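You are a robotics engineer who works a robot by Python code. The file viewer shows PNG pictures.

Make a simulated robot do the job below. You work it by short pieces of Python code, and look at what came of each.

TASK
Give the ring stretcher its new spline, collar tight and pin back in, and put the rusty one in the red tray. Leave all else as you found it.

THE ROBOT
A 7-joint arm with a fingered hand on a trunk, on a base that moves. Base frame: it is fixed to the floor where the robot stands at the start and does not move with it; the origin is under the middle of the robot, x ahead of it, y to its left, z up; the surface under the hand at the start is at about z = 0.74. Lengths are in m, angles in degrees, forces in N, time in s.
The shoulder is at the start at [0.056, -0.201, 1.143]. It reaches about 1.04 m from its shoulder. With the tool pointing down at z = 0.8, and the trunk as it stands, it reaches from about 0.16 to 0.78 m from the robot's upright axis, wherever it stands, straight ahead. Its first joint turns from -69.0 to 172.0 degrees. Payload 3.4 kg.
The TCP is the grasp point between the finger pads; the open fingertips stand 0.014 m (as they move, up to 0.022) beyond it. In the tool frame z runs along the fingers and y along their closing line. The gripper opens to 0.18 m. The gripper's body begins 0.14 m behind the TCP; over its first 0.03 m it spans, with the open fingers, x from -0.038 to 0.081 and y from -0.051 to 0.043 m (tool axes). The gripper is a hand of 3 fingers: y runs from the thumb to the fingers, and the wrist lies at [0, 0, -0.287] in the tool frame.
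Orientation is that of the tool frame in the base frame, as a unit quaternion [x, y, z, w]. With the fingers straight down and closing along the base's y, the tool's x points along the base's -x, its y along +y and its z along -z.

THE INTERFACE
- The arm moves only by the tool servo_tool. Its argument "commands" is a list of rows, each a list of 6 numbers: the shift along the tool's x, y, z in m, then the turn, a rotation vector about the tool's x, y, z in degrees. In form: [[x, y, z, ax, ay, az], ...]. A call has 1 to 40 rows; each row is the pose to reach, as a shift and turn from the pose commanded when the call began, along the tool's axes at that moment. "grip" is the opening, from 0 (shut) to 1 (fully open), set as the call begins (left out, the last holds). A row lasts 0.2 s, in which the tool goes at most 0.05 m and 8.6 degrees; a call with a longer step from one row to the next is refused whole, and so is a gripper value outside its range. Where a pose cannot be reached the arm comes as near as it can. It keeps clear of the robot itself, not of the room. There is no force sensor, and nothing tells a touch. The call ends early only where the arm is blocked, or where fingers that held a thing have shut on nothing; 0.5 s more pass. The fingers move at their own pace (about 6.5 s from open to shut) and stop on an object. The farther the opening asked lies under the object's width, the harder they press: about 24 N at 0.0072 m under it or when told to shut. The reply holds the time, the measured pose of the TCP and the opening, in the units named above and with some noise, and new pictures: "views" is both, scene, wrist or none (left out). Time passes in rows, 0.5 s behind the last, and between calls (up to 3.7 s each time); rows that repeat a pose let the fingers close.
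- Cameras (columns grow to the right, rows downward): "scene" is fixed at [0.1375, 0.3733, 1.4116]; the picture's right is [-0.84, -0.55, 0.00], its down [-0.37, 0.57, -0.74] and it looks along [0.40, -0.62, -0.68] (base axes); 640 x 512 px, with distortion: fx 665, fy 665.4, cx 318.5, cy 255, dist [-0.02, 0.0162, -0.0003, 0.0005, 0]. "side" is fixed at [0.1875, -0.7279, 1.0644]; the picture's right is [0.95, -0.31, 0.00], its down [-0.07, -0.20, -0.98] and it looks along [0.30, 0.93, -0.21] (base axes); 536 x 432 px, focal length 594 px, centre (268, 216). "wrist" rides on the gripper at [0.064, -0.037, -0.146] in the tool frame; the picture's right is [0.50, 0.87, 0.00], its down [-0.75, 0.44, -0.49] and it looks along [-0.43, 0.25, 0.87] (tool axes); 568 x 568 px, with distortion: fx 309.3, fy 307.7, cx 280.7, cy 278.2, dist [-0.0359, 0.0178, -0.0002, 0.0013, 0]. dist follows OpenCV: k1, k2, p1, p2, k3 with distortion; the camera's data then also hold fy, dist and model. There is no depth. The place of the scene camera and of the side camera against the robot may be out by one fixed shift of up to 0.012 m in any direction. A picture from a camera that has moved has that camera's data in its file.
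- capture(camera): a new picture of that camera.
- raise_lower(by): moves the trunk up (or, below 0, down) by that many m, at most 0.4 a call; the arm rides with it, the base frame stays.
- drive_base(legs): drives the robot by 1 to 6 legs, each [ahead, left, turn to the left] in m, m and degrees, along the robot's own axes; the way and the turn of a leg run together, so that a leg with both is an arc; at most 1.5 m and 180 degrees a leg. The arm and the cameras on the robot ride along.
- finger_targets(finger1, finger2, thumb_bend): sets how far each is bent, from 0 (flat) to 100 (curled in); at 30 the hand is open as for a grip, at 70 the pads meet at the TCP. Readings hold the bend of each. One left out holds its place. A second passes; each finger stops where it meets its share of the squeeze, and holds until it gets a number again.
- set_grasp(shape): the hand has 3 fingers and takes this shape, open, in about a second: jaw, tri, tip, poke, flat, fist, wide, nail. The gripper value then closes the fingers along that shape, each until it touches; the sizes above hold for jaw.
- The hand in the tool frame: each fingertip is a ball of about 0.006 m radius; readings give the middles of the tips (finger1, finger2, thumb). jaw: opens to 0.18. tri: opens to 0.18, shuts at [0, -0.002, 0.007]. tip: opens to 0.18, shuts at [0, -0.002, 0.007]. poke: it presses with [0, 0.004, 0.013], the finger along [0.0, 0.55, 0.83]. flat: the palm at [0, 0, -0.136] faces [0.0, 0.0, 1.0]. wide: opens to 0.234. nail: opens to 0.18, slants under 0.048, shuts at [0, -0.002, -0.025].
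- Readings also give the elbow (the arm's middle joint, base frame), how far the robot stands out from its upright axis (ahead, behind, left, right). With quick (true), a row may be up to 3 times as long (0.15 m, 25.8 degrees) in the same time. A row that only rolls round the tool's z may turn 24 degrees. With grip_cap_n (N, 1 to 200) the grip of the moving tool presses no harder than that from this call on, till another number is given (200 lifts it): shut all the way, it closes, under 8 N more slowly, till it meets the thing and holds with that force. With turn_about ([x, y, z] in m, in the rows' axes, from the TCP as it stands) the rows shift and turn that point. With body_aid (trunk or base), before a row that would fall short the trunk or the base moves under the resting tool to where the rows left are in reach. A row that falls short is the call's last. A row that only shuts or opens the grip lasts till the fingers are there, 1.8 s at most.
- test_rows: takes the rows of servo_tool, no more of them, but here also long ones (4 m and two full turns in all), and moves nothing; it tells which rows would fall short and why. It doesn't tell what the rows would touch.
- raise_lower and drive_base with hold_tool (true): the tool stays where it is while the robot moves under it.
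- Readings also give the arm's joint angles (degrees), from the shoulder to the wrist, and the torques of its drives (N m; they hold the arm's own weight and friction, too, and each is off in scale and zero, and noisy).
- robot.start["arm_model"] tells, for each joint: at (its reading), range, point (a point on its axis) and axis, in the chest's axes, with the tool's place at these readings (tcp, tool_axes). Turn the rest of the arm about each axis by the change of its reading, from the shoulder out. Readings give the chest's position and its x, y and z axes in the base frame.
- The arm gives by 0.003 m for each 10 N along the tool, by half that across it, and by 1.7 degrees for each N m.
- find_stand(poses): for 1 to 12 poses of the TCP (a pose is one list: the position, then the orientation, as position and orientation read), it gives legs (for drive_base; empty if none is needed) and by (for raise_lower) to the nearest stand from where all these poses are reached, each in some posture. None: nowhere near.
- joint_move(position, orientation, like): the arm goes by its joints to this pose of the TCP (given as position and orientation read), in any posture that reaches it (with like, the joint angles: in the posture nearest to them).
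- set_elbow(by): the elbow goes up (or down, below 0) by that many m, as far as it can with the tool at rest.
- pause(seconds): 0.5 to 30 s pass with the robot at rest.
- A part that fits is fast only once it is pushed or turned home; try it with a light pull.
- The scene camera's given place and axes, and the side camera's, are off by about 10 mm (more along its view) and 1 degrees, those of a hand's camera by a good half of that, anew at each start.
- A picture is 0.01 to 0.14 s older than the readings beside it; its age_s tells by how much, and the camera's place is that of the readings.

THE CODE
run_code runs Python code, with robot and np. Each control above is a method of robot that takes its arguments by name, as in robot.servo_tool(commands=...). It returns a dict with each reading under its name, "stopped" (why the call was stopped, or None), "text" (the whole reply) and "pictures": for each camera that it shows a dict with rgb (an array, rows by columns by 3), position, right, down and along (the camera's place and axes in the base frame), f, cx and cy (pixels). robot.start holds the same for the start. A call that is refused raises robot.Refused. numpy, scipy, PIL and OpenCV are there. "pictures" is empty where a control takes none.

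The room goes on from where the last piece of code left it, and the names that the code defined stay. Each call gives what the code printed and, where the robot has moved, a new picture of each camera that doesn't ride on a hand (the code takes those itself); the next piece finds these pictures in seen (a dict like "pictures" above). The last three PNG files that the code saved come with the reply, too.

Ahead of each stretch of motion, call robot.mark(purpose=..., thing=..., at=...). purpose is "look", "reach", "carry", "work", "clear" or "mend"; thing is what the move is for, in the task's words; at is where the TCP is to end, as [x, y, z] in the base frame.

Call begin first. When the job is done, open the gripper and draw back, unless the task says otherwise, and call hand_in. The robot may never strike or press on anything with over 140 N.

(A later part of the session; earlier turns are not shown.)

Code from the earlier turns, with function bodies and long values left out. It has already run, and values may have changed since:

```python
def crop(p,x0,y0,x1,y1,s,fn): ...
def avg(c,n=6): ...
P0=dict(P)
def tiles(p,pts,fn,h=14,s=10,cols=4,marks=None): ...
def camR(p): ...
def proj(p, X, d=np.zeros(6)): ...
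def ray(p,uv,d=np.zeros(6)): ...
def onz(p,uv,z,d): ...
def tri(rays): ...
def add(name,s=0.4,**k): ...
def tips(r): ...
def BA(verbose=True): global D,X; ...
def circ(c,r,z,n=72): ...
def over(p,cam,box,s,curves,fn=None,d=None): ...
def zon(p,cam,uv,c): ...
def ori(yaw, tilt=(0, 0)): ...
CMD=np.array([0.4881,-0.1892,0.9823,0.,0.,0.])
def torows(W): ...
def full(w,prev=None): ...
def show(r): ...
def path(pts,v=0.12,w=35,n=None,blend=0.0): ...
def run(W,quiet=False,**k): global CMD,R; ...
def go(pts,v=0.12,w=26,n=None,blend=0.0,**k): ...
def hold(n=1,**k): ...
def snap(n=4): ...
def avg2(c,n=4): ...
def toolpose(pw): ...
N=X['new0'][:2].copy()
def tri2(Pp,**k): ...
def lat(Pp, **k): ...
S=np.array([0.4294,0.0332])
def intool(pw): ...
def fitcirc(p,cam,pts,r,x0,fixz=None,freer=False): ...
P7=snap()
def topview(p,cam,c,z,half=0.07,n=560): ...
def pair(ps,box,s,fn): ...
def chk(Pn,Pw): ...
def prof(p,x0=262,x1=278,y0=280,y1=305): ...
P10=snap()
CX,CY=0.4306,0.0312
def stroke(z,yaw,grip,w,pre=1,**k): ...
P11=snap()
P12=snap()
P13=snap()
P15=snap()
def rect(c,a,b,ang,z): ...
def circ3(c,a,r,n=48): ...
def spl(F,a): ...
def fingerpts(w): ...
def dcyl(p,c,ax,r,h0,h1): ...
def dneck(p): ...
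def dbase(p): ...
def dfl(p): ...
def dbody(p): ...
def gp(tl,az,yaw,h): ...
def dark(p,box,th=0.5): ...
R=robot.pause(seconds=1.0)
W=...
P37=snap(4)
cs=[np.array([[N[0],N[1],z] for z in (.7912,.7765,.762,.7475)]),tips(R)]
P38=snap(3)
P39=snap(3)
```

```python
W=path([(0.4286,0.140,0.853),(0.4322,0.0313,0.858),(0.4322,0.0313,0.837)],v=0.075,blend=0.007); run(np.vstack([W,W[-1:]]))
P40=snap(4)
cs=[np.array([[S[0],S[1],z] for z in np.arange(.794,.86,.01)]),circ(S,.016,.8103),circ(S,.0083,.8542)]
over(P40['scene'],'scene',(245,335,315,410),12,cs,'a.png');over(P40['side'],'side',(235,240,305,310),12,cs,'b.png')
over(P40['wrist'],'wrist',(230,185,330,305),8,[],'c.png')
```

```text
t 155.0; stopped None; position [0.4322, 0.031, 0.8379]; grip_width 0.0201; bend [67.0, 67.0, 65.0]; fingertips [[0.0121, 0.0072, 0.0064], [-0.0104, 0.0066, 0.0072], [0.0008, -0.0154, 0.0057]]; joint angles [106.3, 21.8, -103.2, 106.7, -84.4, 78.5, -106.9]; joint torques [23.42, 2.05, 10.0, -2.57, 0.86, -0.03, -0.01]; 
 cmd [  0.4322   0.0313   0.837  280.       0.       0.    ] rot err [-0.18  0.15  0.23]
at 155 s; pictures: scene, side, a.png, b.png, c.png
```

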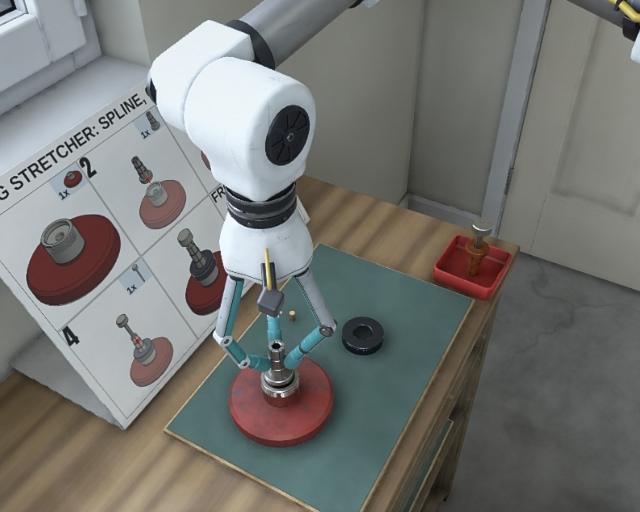

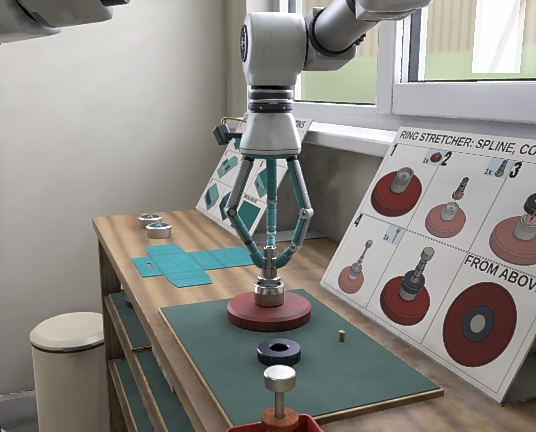

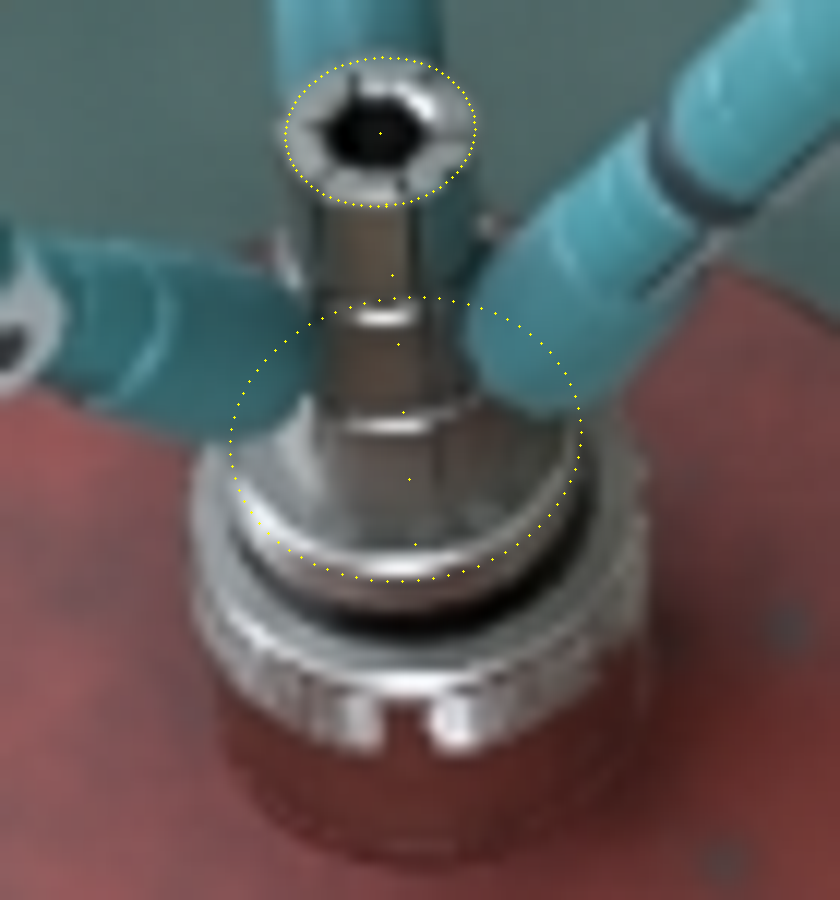

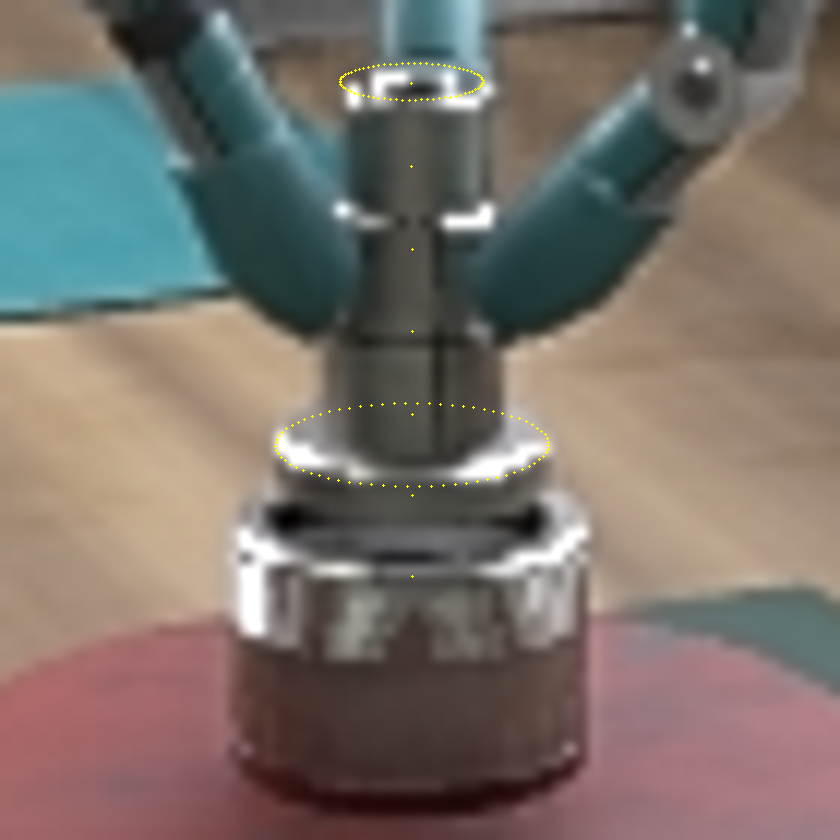

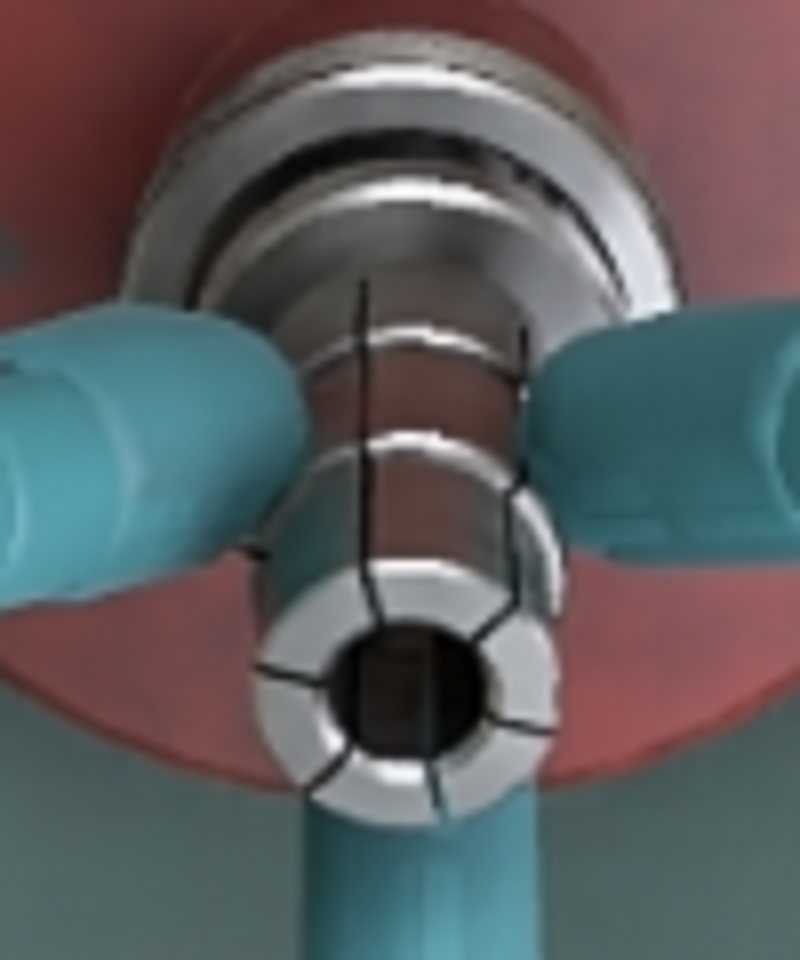

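```python
W=path([(0.4316,0.0309,0.8355),(0.4316,0.0309,0.8268)],v=0.012); run(np.vstack([W,W[-1:]]))
P41=snap(4)
cs=[circ(S,.016,.8006),circ(S,.0083,.8445)]
over(P41['scene'],'scene',(245,335,315,410),10,cs,'a.png');pair([P15['side'],P41['side']],(240,240,300,310),10,'b.png')
pair([P15['wrist'],P41['wrist']],(230,185,330,305),6,'c.png')
```

```text
t 156.9; stopped None; position [0.4301, 0.0312, 0.8285]; grip_width 0.0206; bend [67.0, 67.0, 65.0]; fingertips [[0.0121, 0.0072, 0.0064], [-0.0112, 0.0073, 0.0058], [0.0008, -0.0154, 0.0057]]; joint angles [106.4, 21.5, -104.5, 106.7, -84.8, 77.2, -106.7]; joint torques [23.0, 2.28, 10.04, -3.38, 0.88, 0.03, -0.08]; 
 cmd [  0.4316   0.0309   0.8268 280.       0.       0.    ] rot err [-0.18  0.15  0.23]
at 157 s; pictures: scene, side, a.png, b.png, c.png
```

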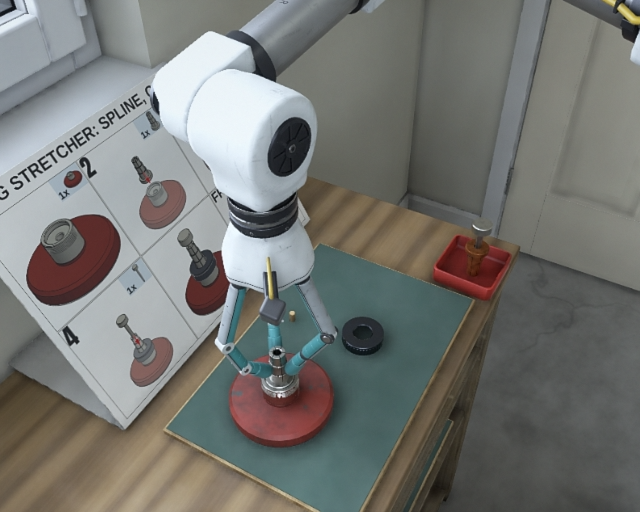

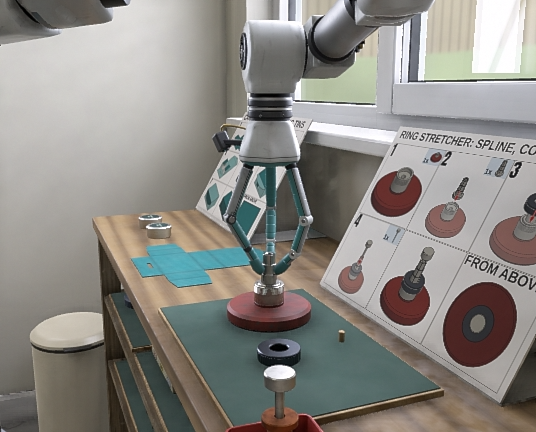

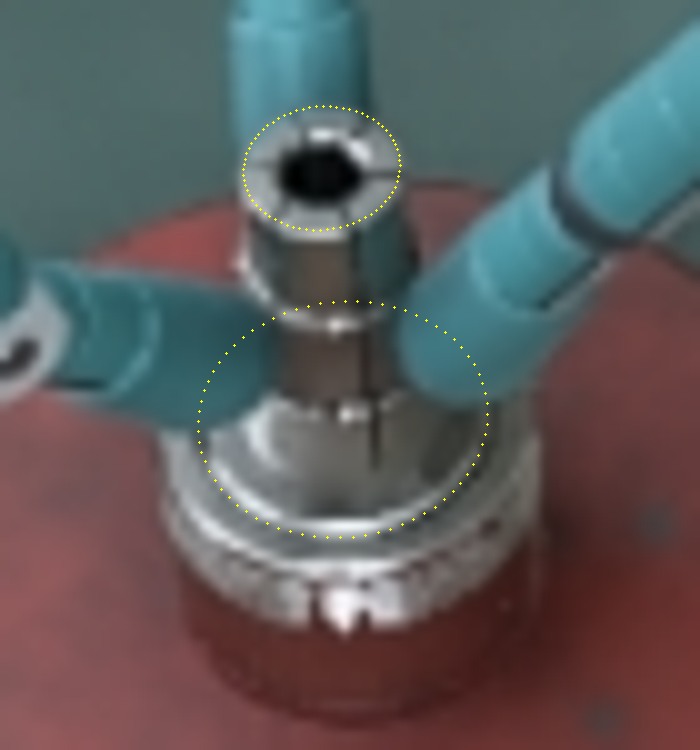

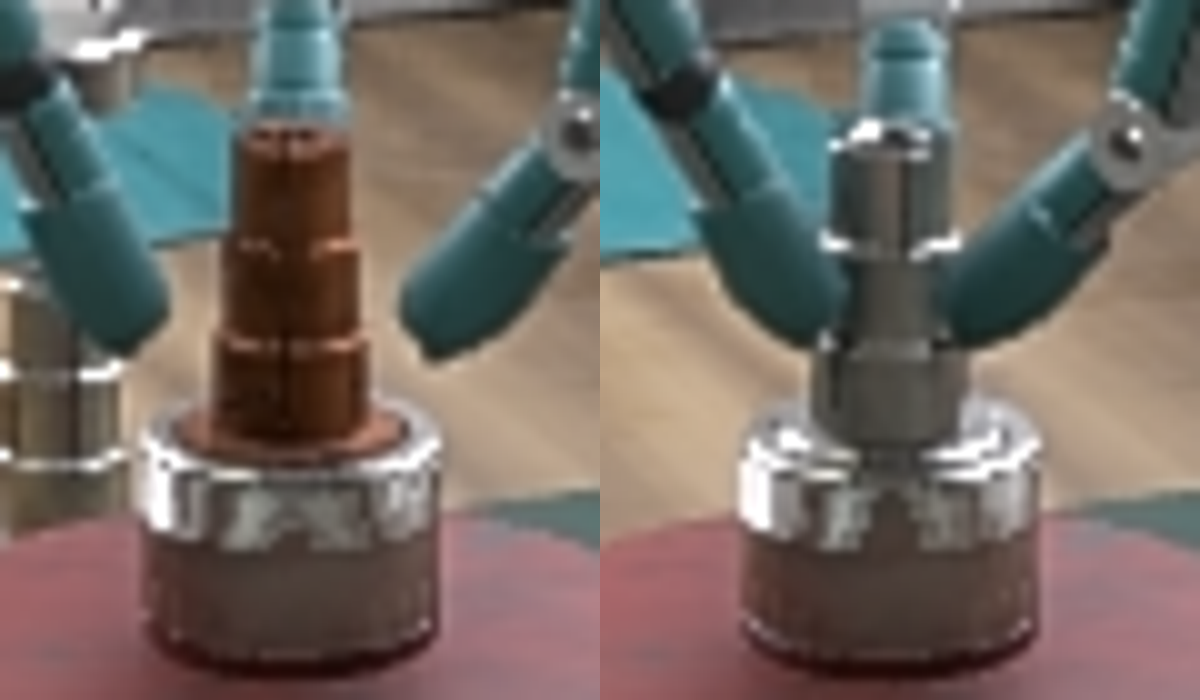

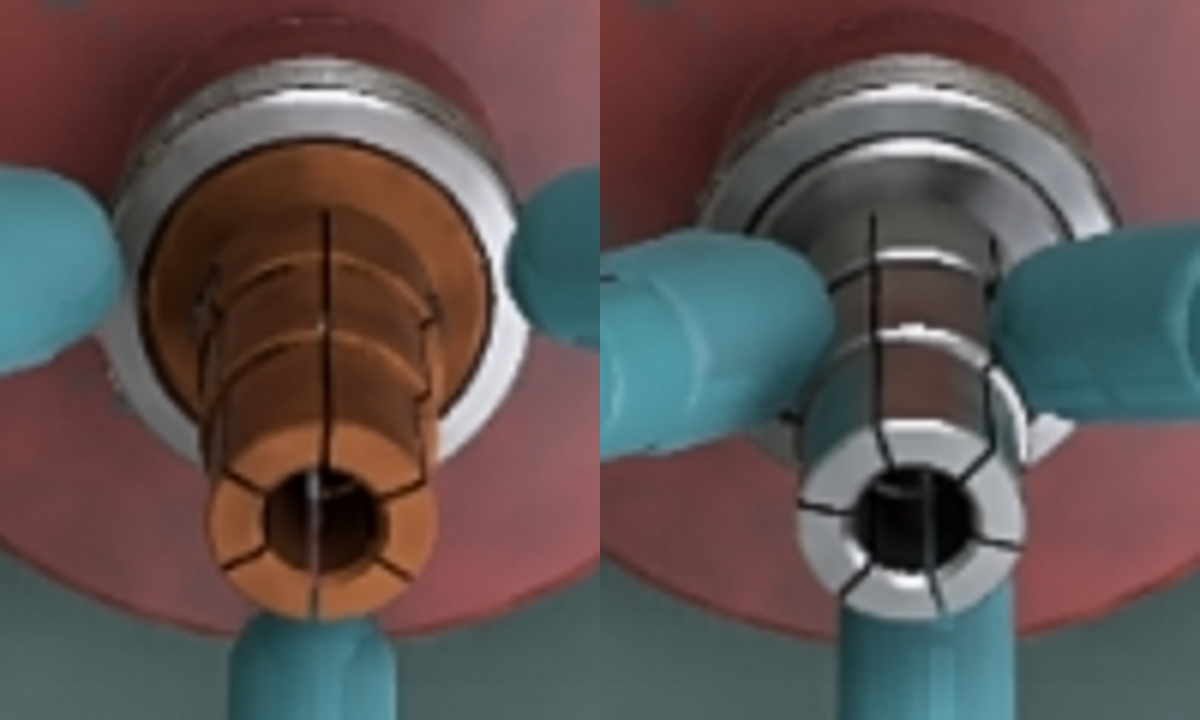

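```python
robot.mark(purpose='work',thing='new spline',at=[0.4316,0.0309,0.8256])
go([(0.4316,0.0309,0.8256)],n=2)
robot.mark(purpose='clear',thing='new spline',at=[0.4316,0.0309,0.885])
hold(1,grip=0.38,quiet=True)
robot.mark(purpose='reach',thing='collar',at=[0.40,-0.10,0.764])
W=path([(0.4316,0.0309,0.89,283),(0.40,-0.10,0.86,312),(0.40,-0.10,0.7645,320)],v=0.12,w=28,blend=0.012); run(np.vstack([W,W[-1:]]))
P42=snap(4)
over(P42['scene'],'scene',(240,290,410,420),6,[],'a.png');over(P42['side'],'side',(225,240,335,380),7,[],'b.png')
over(intool(P42['wrist']),'wrist',(170,150,400,360),4,[circ([0,0],.026,0.0005)],'c.png')
```

```text
t 157.4; stopped None; position [0.4303, 0.0312, 0.8284]; grip_width 0.02; bend [67.0, 67.0, 65.0]; fingertips [[0.0121, 0.0072, 0.0064], [-0.0112, 0.0073, 0.0058], [0.0008, -0.0154, 0.0057]]; joint angles [106.3, 21.5, -104.5, 106.7, -84.8, 77.2, -106.7]; joint torques [22.79, 1.65, 9.01, -2.1, 0.82, -0.04, 0.05]; 
 cmd [  0.4316   0.0309   0.8256 280.       0.       0.    ] rot err [-0.18  0.15  0.23]
t 163.5; stopped None; position [0.3985, -0.0993, 0.767]; grip_width 0.0683; bend [55.0, 55.0, 55.0]; fingertips [[0.0348, 0.0203, 0.0068], [-0.0346, 0.0206, 0.0073], [0.0004, -0.0395, 0.0073]]; joint angles [100.0, 42.3, -107.9, 120.5, -96.4, 75.5, -151.3]; joint torques [19.41, 1.31, 9.01, -1.44, 0.97, -0.06, -0.09]; 
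 cmd [  0.4     -0.1      0.7645 320.       0.       0.    ] rot err [-0.11  0.04 -0.13]
at 164 s; pictures: scene, side, a.png, b.png, c.png
```

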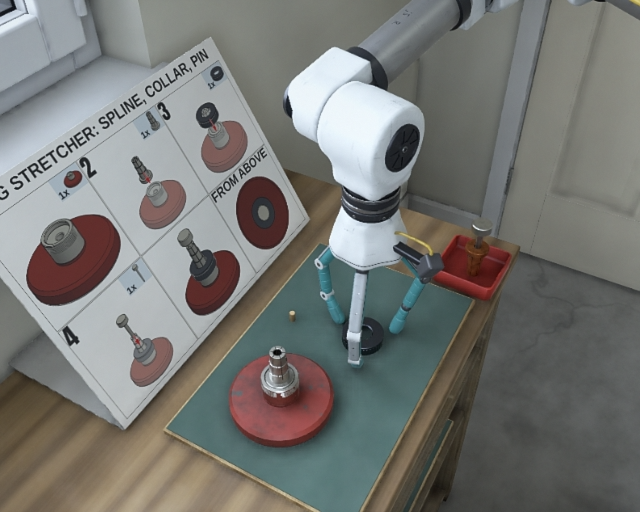

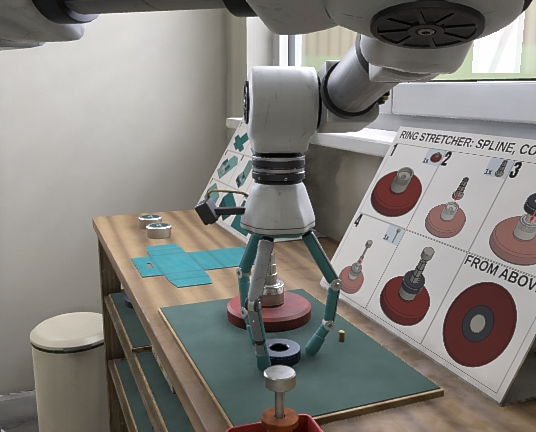

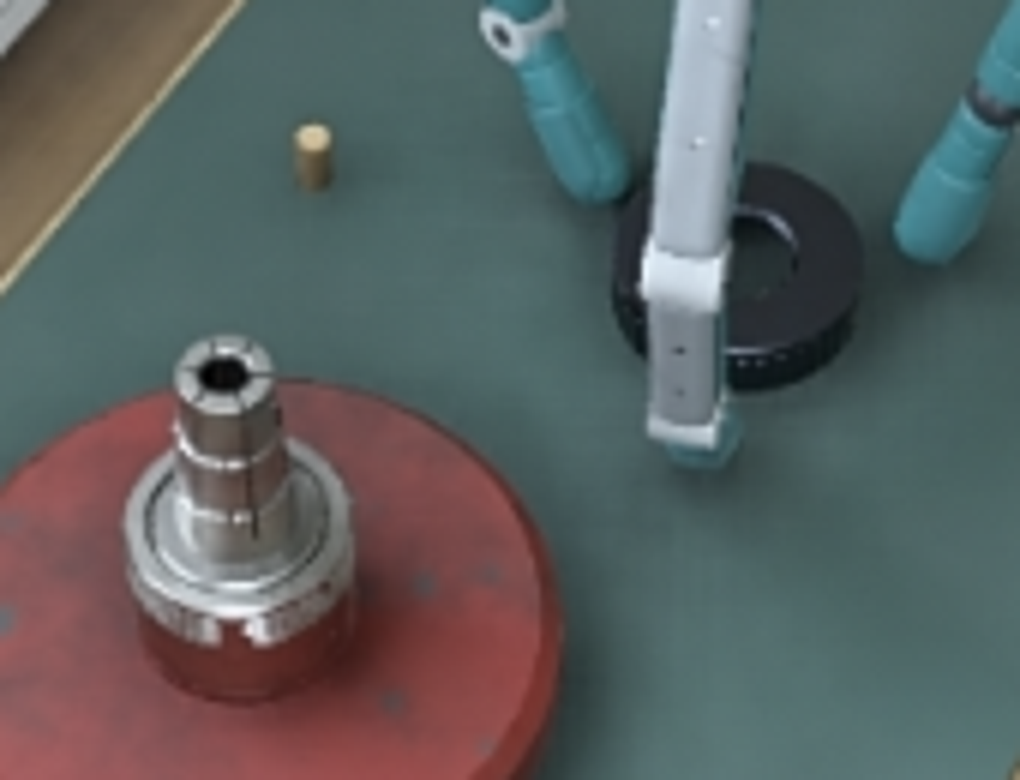

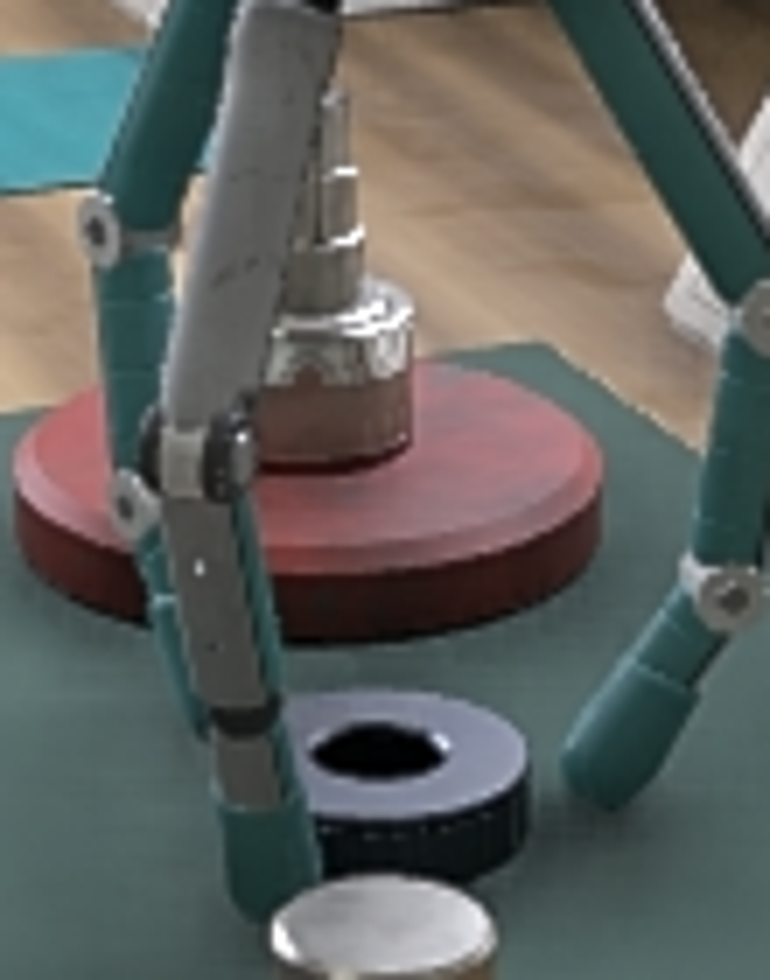

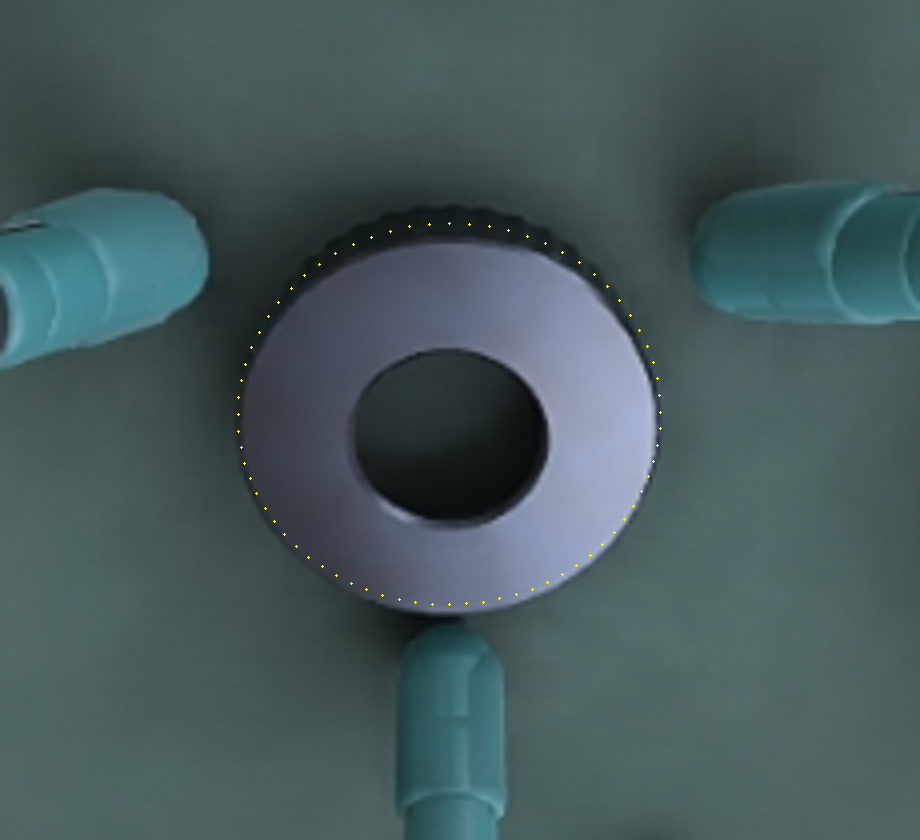

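```python
run([full((0.4012,-0.1002,0.7638))]*6,grip=0,grip_cap_n=200)
robot.mark(purpose='carry',thing='collar',at=[CX,CY,0.808])
W=path([(0.4012,-0.1002,0.86,325),(CX,CY,0.885,338),(CX,CY,0.860,341)],v=0.10,blend=0.009); print(np.round(W[-8:,:3],4)); run(np.vstack([W,W[-1:]]))
P43=snap(4)
cs=[circ(S,.026,.861),circ(S,.026,.848)]
over(P43['scene'],'scene',(230,300,330,420),8,cs,'a.png');over(P43['side'],'side',(230,215,310,315),9,cs,'b.png')
over(intool(P43['wrist']),'wrist',(190,160,380,330),5,[circ([0,0],.026,0.0005),np.array([[0,0,z] for z in np.arange(0,.06,.005)])],'c.png')
```

```text
t 165.2; stopped None; position [0.401, -0.0991, 0.7641]; grip_width 0.0478; bend [60.0, 60.0, 59.0]; fingertips [[0.0256, 0.0161, 0.0072], [-0.0248, 0.0149, 0.0068], [-0.0004, -0.0273, 0.0062]]; joint angles [99.8, 42.3, -108.0, 120.1, -96.5, 75.3, -151.6]; joint torques [20.37, 0.66, 9.5, -1.02, 0.94, -0.01, 0.07]; 
 cmd [  0.4012  -0.1002   0.7638 320.       0.       0.    ] rot err [-0.04 -0.11 -0.13]
[[ 0.4204 -0.0146  0.8763]
 [ 0.424   0.0017  0.8794]
 [ 0.4273  0.0163  0.882 ]
 [ 0.4296  0.0268  0.8814]
 [ 0.4304  0.0305  0.8749]
 [ 0.4306  0.0311  0.8671]
 [ 0.4306  0.0312  0.8619]
 [ 0.4306  0.0312  0.86  ]]
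t 169.6; stopped None; position [0.4304, 0.031, 0.8609]; grip_width 0.0483; bend [60.0, 60.0, 59.0]; fingertips [[0.0256, 0.0151, 0.007], [-0.024, 0.0152, 0.006], [-0.0006, -0.0274, 0.0059]]; joint angles [107.1, 22.4, -100.3, 107.0, -83.0, 81.3, -167.4]; joint torques [23.37, 1.86, 9.55, -3.32, 0.84, -0.14, 0.02]; 
 cmd [  0.4306   0.0312   0.86   341.       0.       0.    ] rot err [-0.09  0.13 -0.34]
at 170 s; pictures: scene, side, a.png, b.png, c.png
```

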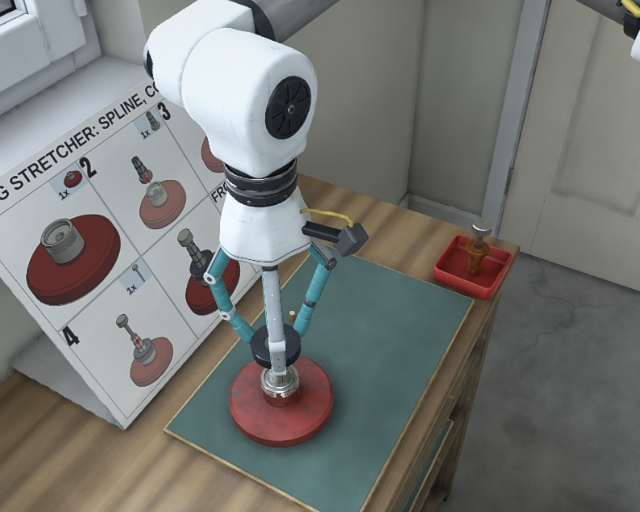

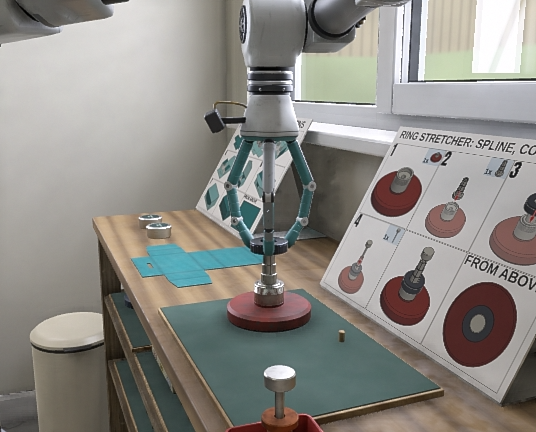

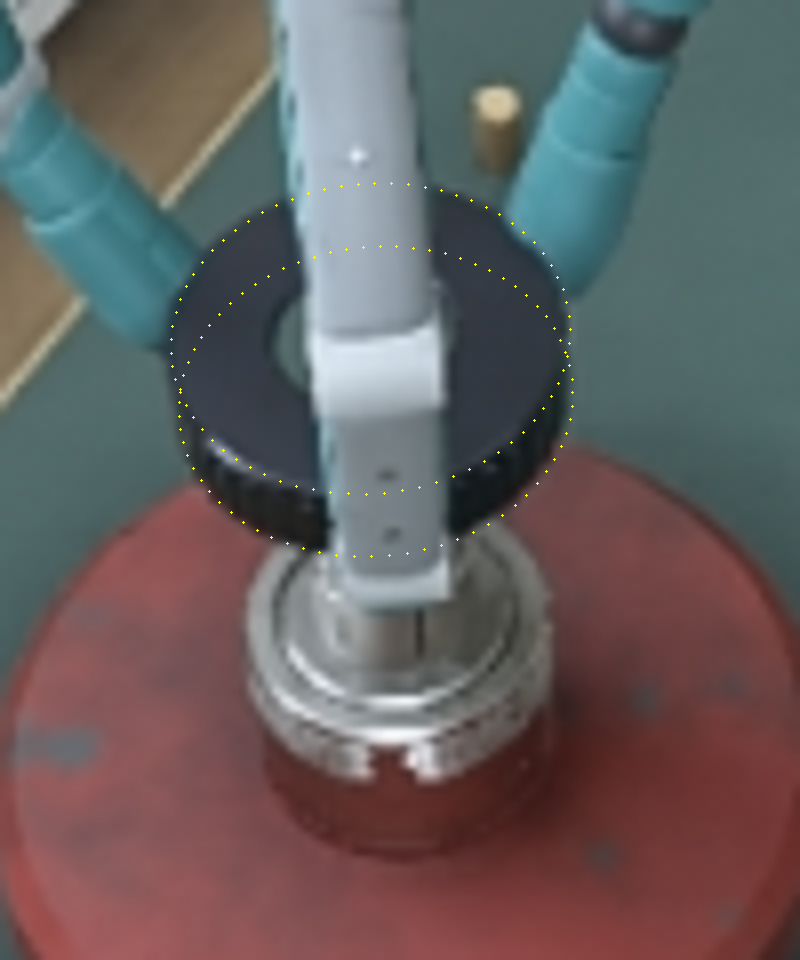

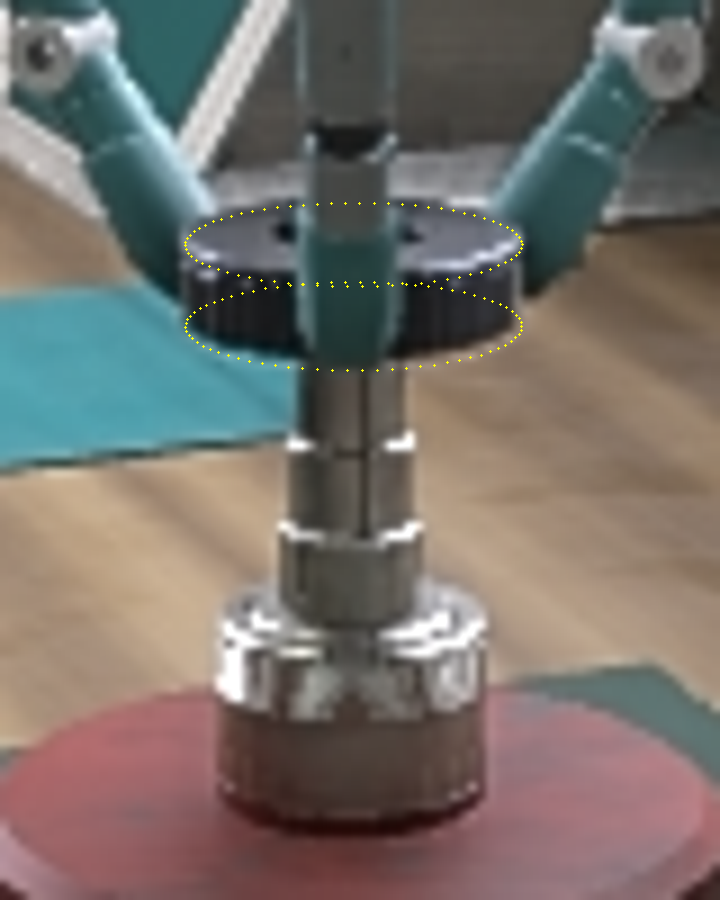

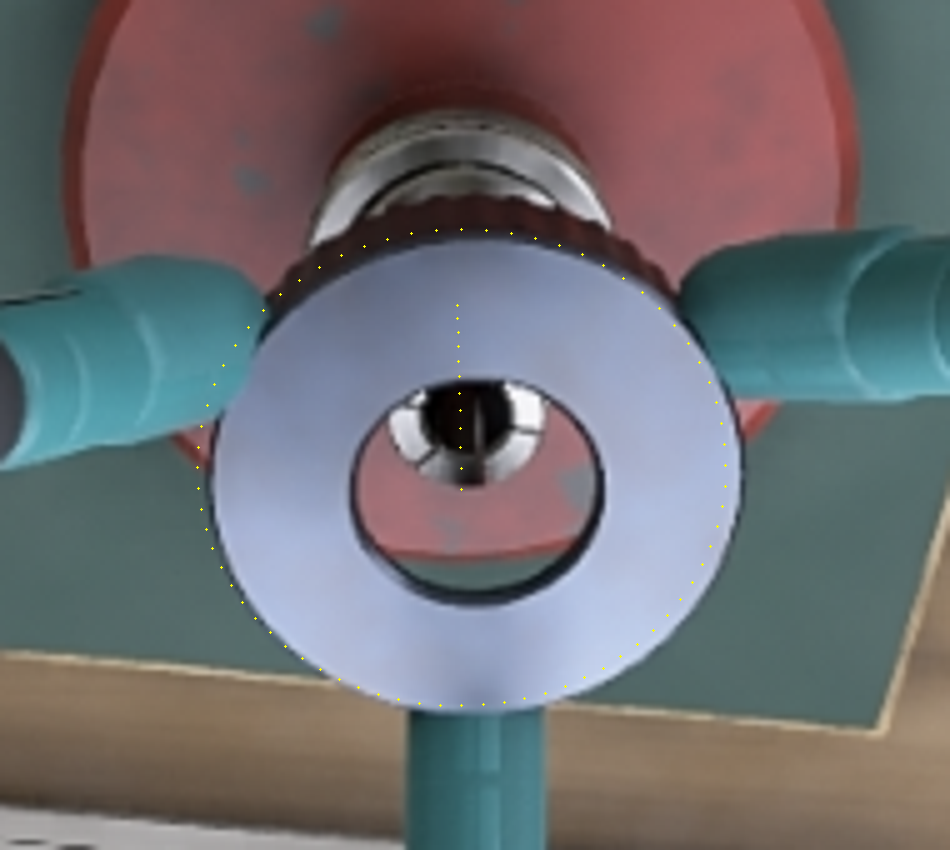

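```python
W=path([(CX+0.0001,CY-0.0007,0.853),(CX+0.0001,CY-0.0007,0.818)],v=0.04); run(np.vstack([W,W[-1:]]))
P44=snap(4)
cs=[circ(S,.026,.8195),circ(S,.026,.807)]
pair([P13['scene'],P44['scene']],(245,335,315,415),8,'a.png');pair([P13['side'],P44['side']],(240,245,300,315),10,'b.png')
pair([P13['wrist'],P44['wrist']],(215,180,350,325),4.5,'c.png')
```

```text
t 171.5; stopped None; position [0.4299, 0.0319, 0.8189]; grip_width 0.0483; bend [60.0, 60.0, 59.0]; fingertips [[0.0256, 0.0151, 0.007], [-0.024, 0.0152, 0.006], [-0.0006, -0.0274, 0.0059]]; joint angles [103.5, 22.0, -102.5, 106.7, -87.1, 78.8, -167.4]; joint torques [23.3, 1.3, 10.02, -2.4, 0.85, -0.15, -0.02]; 
 cmd [  0.4307   0.0305   0.818  341.       0.       0.    ] rot err [0.04 0.23 0.24]
at 171 s; pictures: scene, side, a.png, b.png, c.png
```

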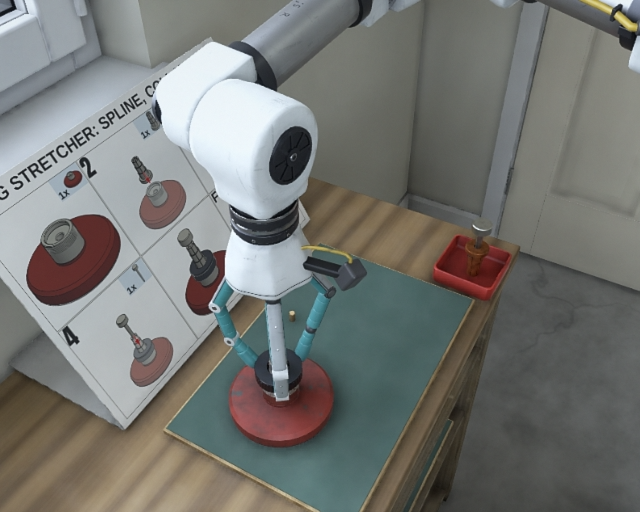

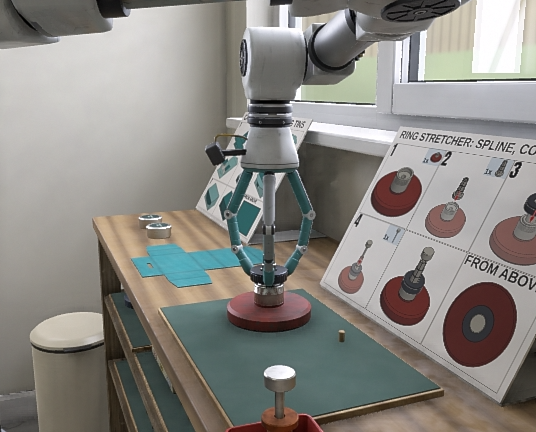

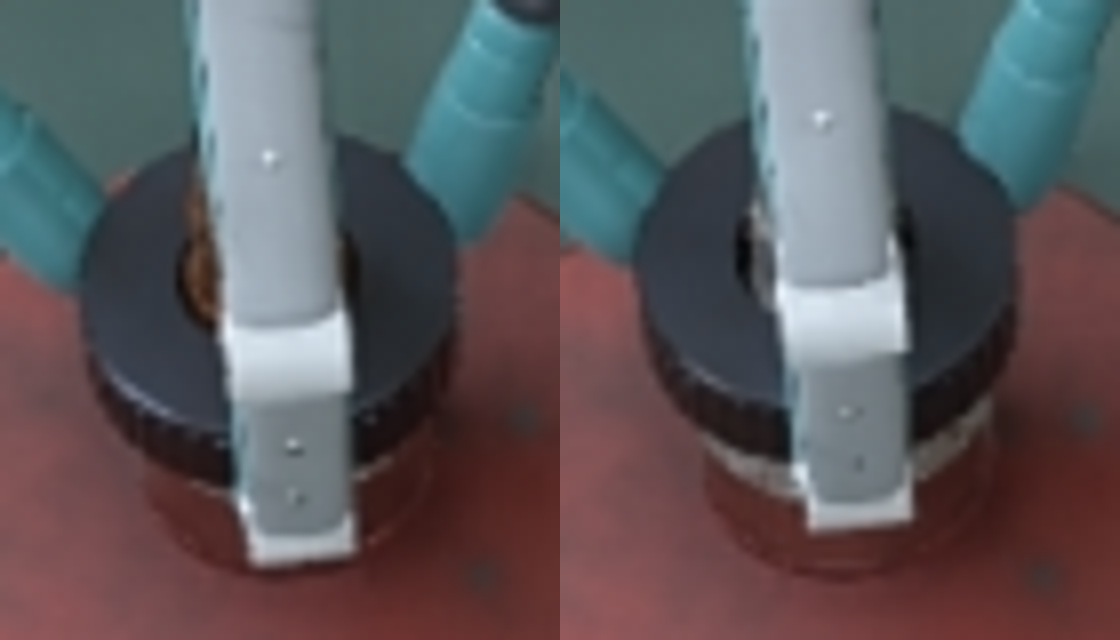

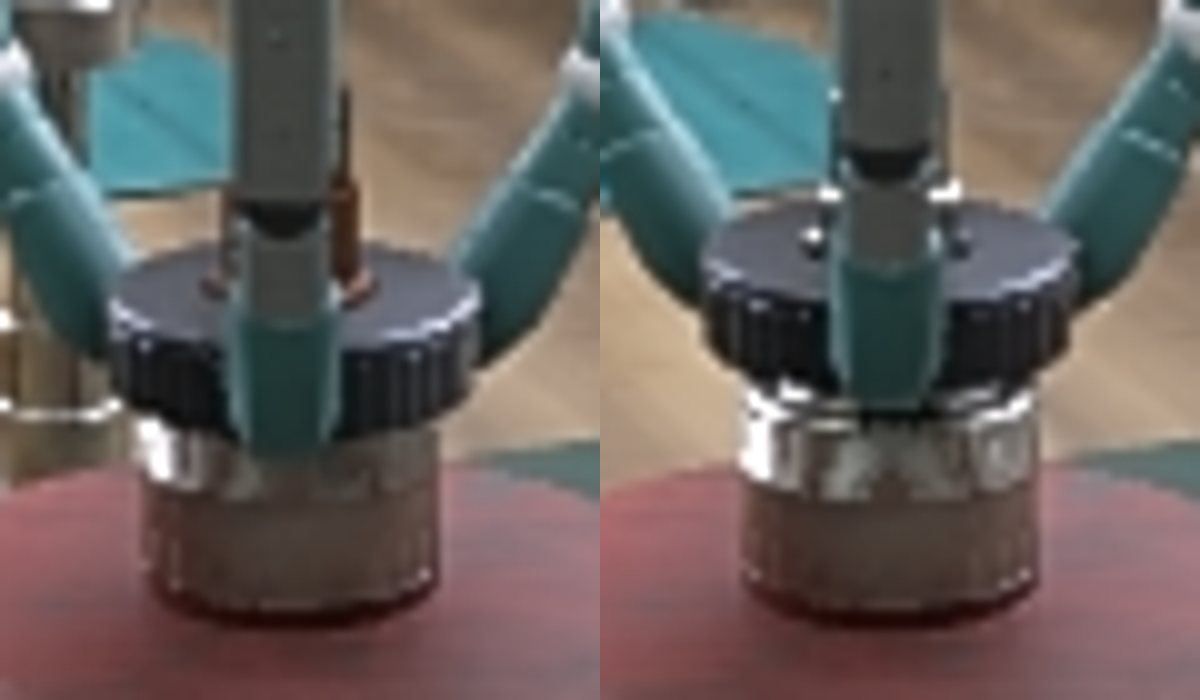

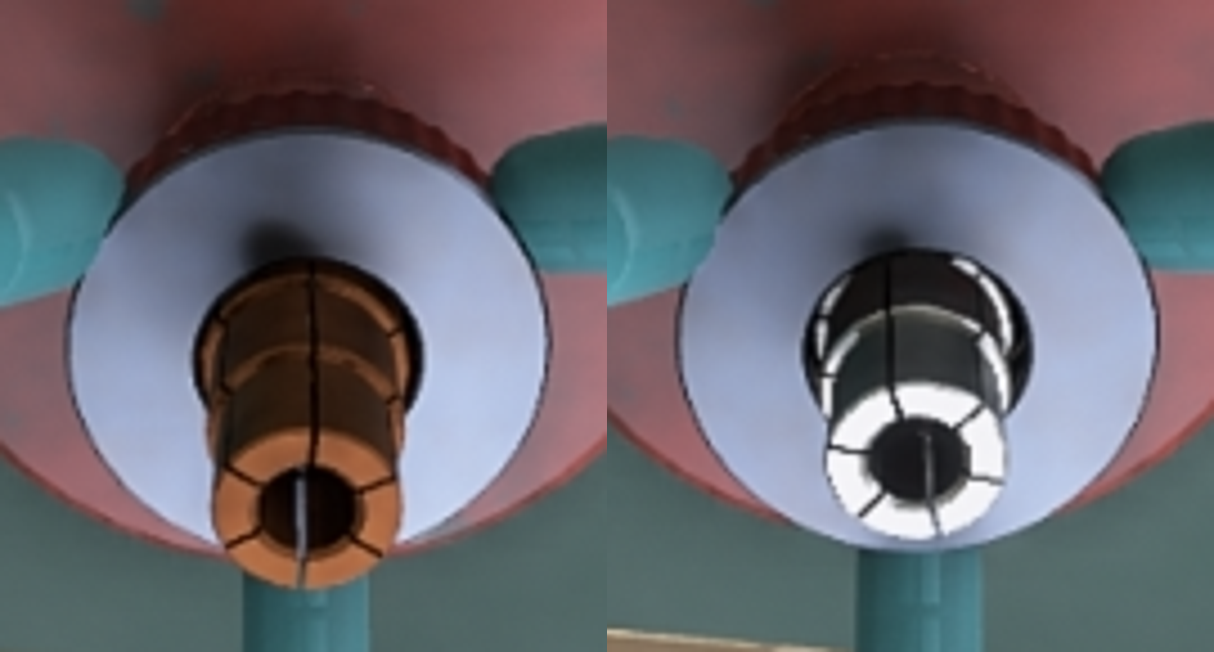

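```python
W=path([(CX+0.0002,CY-0.0009,0.8068)],v=0.014); run(np.vstack([W,W[-1:]]))
P45=snap(4)
def edge(p):
    # sub-pixel row of the collar's upper front edge, side camera
    out=[]
    for x0,x1 in [(255,262),(278,284)]:
        g=prof(p['side'],x0,x1,274,296); i=np.argmax(g[:15]<60); out.append(274+i-1+(g[i-1]-65)/(g[i-1]-g[i]))
    return np.round(out,2)
print([edge(q) for q in (P0,P10,P11,P12,P13,P45)])
pair([P12['side'],P45['side']],(240,245,300,315),10,'b.png');pair([P44['wrist'],P45['wrist']],(215,180,350,325),4.5,'c.png')
```

```text
t 173.1; stopped None; position [0.4311, 0.032, 0.8076]; grip_width 0.0483; bend [60.0, 60.0, 59.0]; fingertips [[0.0256, 0.0151, 0.007], [-0.024, 0.0152, 0.006], [0.0002, -0.029, 0.0052]]; joint angles [102.6, 21.9, -103.1, 106.6, -88.2, 78.1, -167.2]; joint torques [22.16, 0.96, 10.03, -1.67, 1.27, -0.24, -0.03]; 
 cmd [  0.4308   0.0303   0.8068 341.       0.       0.    ] rot err [0.04 0.23 0.24]
[array([285.39, 285.66]), array([284.2 , 284.55]), array([283.2 , 283.79]), array([282.22, 282.73]), array([278.52, 279.31]), array([282.22, 282.36])]
at 173 s; pictures: scene, side, b.png, c.png
```

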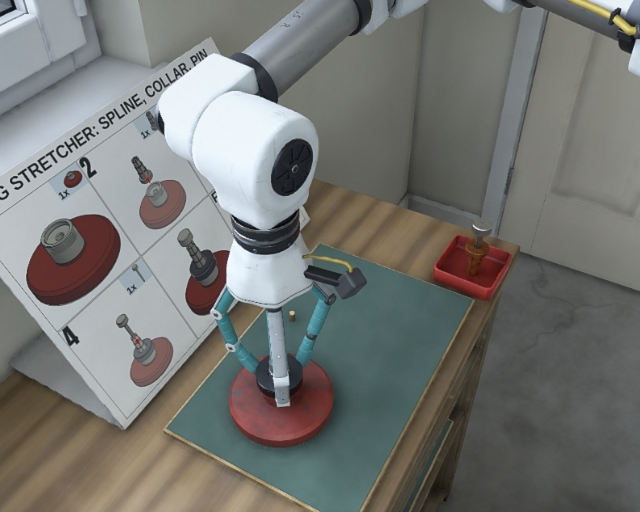

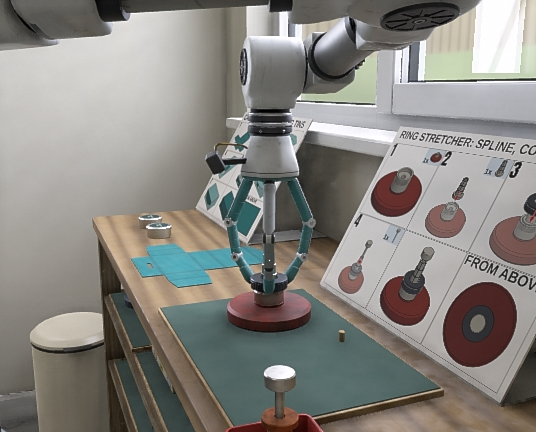

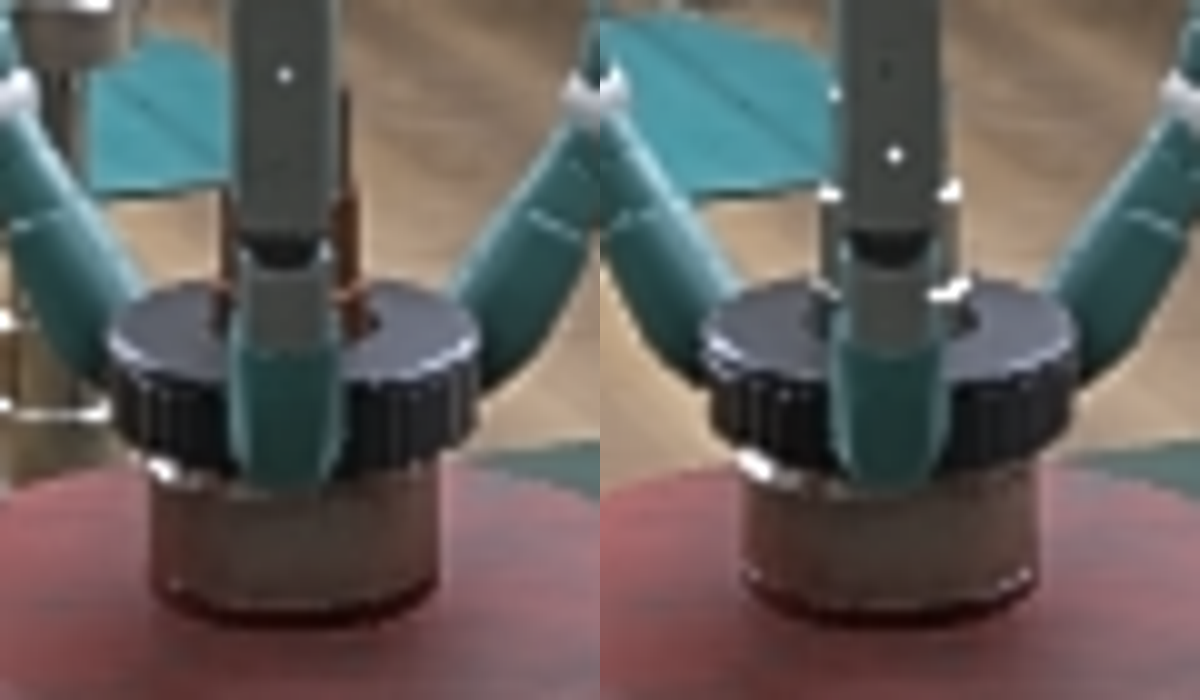

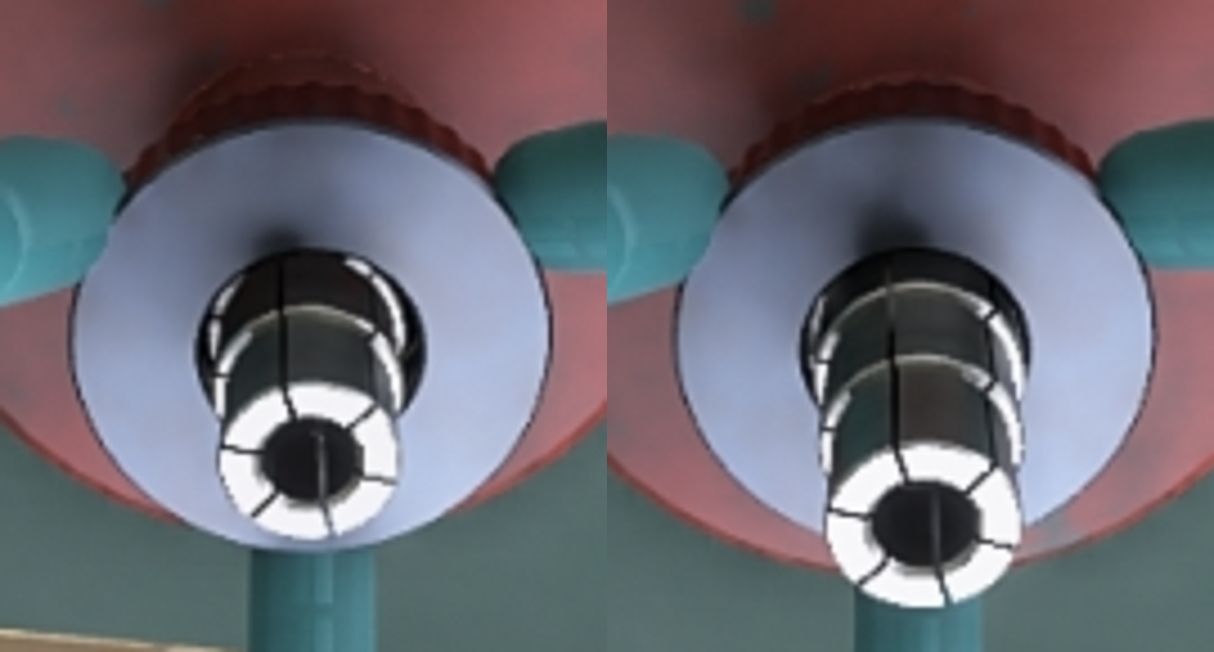

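```python
robot.mark(purpose='work',thing='collar',at=[CX,CY,0.8042])
W=path([(CMD[0],CMD[1],0.8058,333),(CMD[0],CMD[1],0.8042,8)],w=85)
ecc=lambda y:0.0008*np.array([np.cos(np.radians(y+120)),np.sin(np.radians(y+120))])
for w_ in W: w_[:2]+=ecc(341)-ecc(w_[3])
run(W)
P46=snap(4); chk(P46,P45)
def edge2(p,x0=256,x1=270):
    g=prof(p['side'],x0,x1,283,300); return np.round(g)
def edge(p,cols=[(255,262)]):
    out=[]
    for x0,x1 in cols:
        g=prof(p['side'],x0,x1,279,296); i=np.argmax(g[:12]<60); out.append(279+i-1+(g[i-1]-65)/(g[i-1]-g[i]))
    return np.round(out,2)
print([edge(q) for q in (P0,P7,P45,P46)])
pair([P7['side'],P46['side']],(240,255,300,320),9,'b.png')
```

```text
t 179.5; stopped None; position [0.4303, 0.0323, 0.8073]; grip_width 0.0484; bend [60.0, 60.0, 59.0]; fingertips [[0.0242, 0.016, 0.0062], [-0.0254, 0.014, 0.0069], [0.0002, -0.029, 0.0052]]; joint angles [108.1, 20.2, -110.1, 106.4, -84.1, 71.7, 165.3]; joint torques [22.41, 1.75, 8.18, -3.13, 0.64, -0.01, 0.06]; 
 cmd [0.4311 0.0305 0.8042 8.     0.     0.    ] rot err [-0.02  0.23  0.02]
[array([285.39]), array([284.83]), array([282.22]), array([282.62])]
at 180 s; pictures: scene, side, a.png, c.png, b.png
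```

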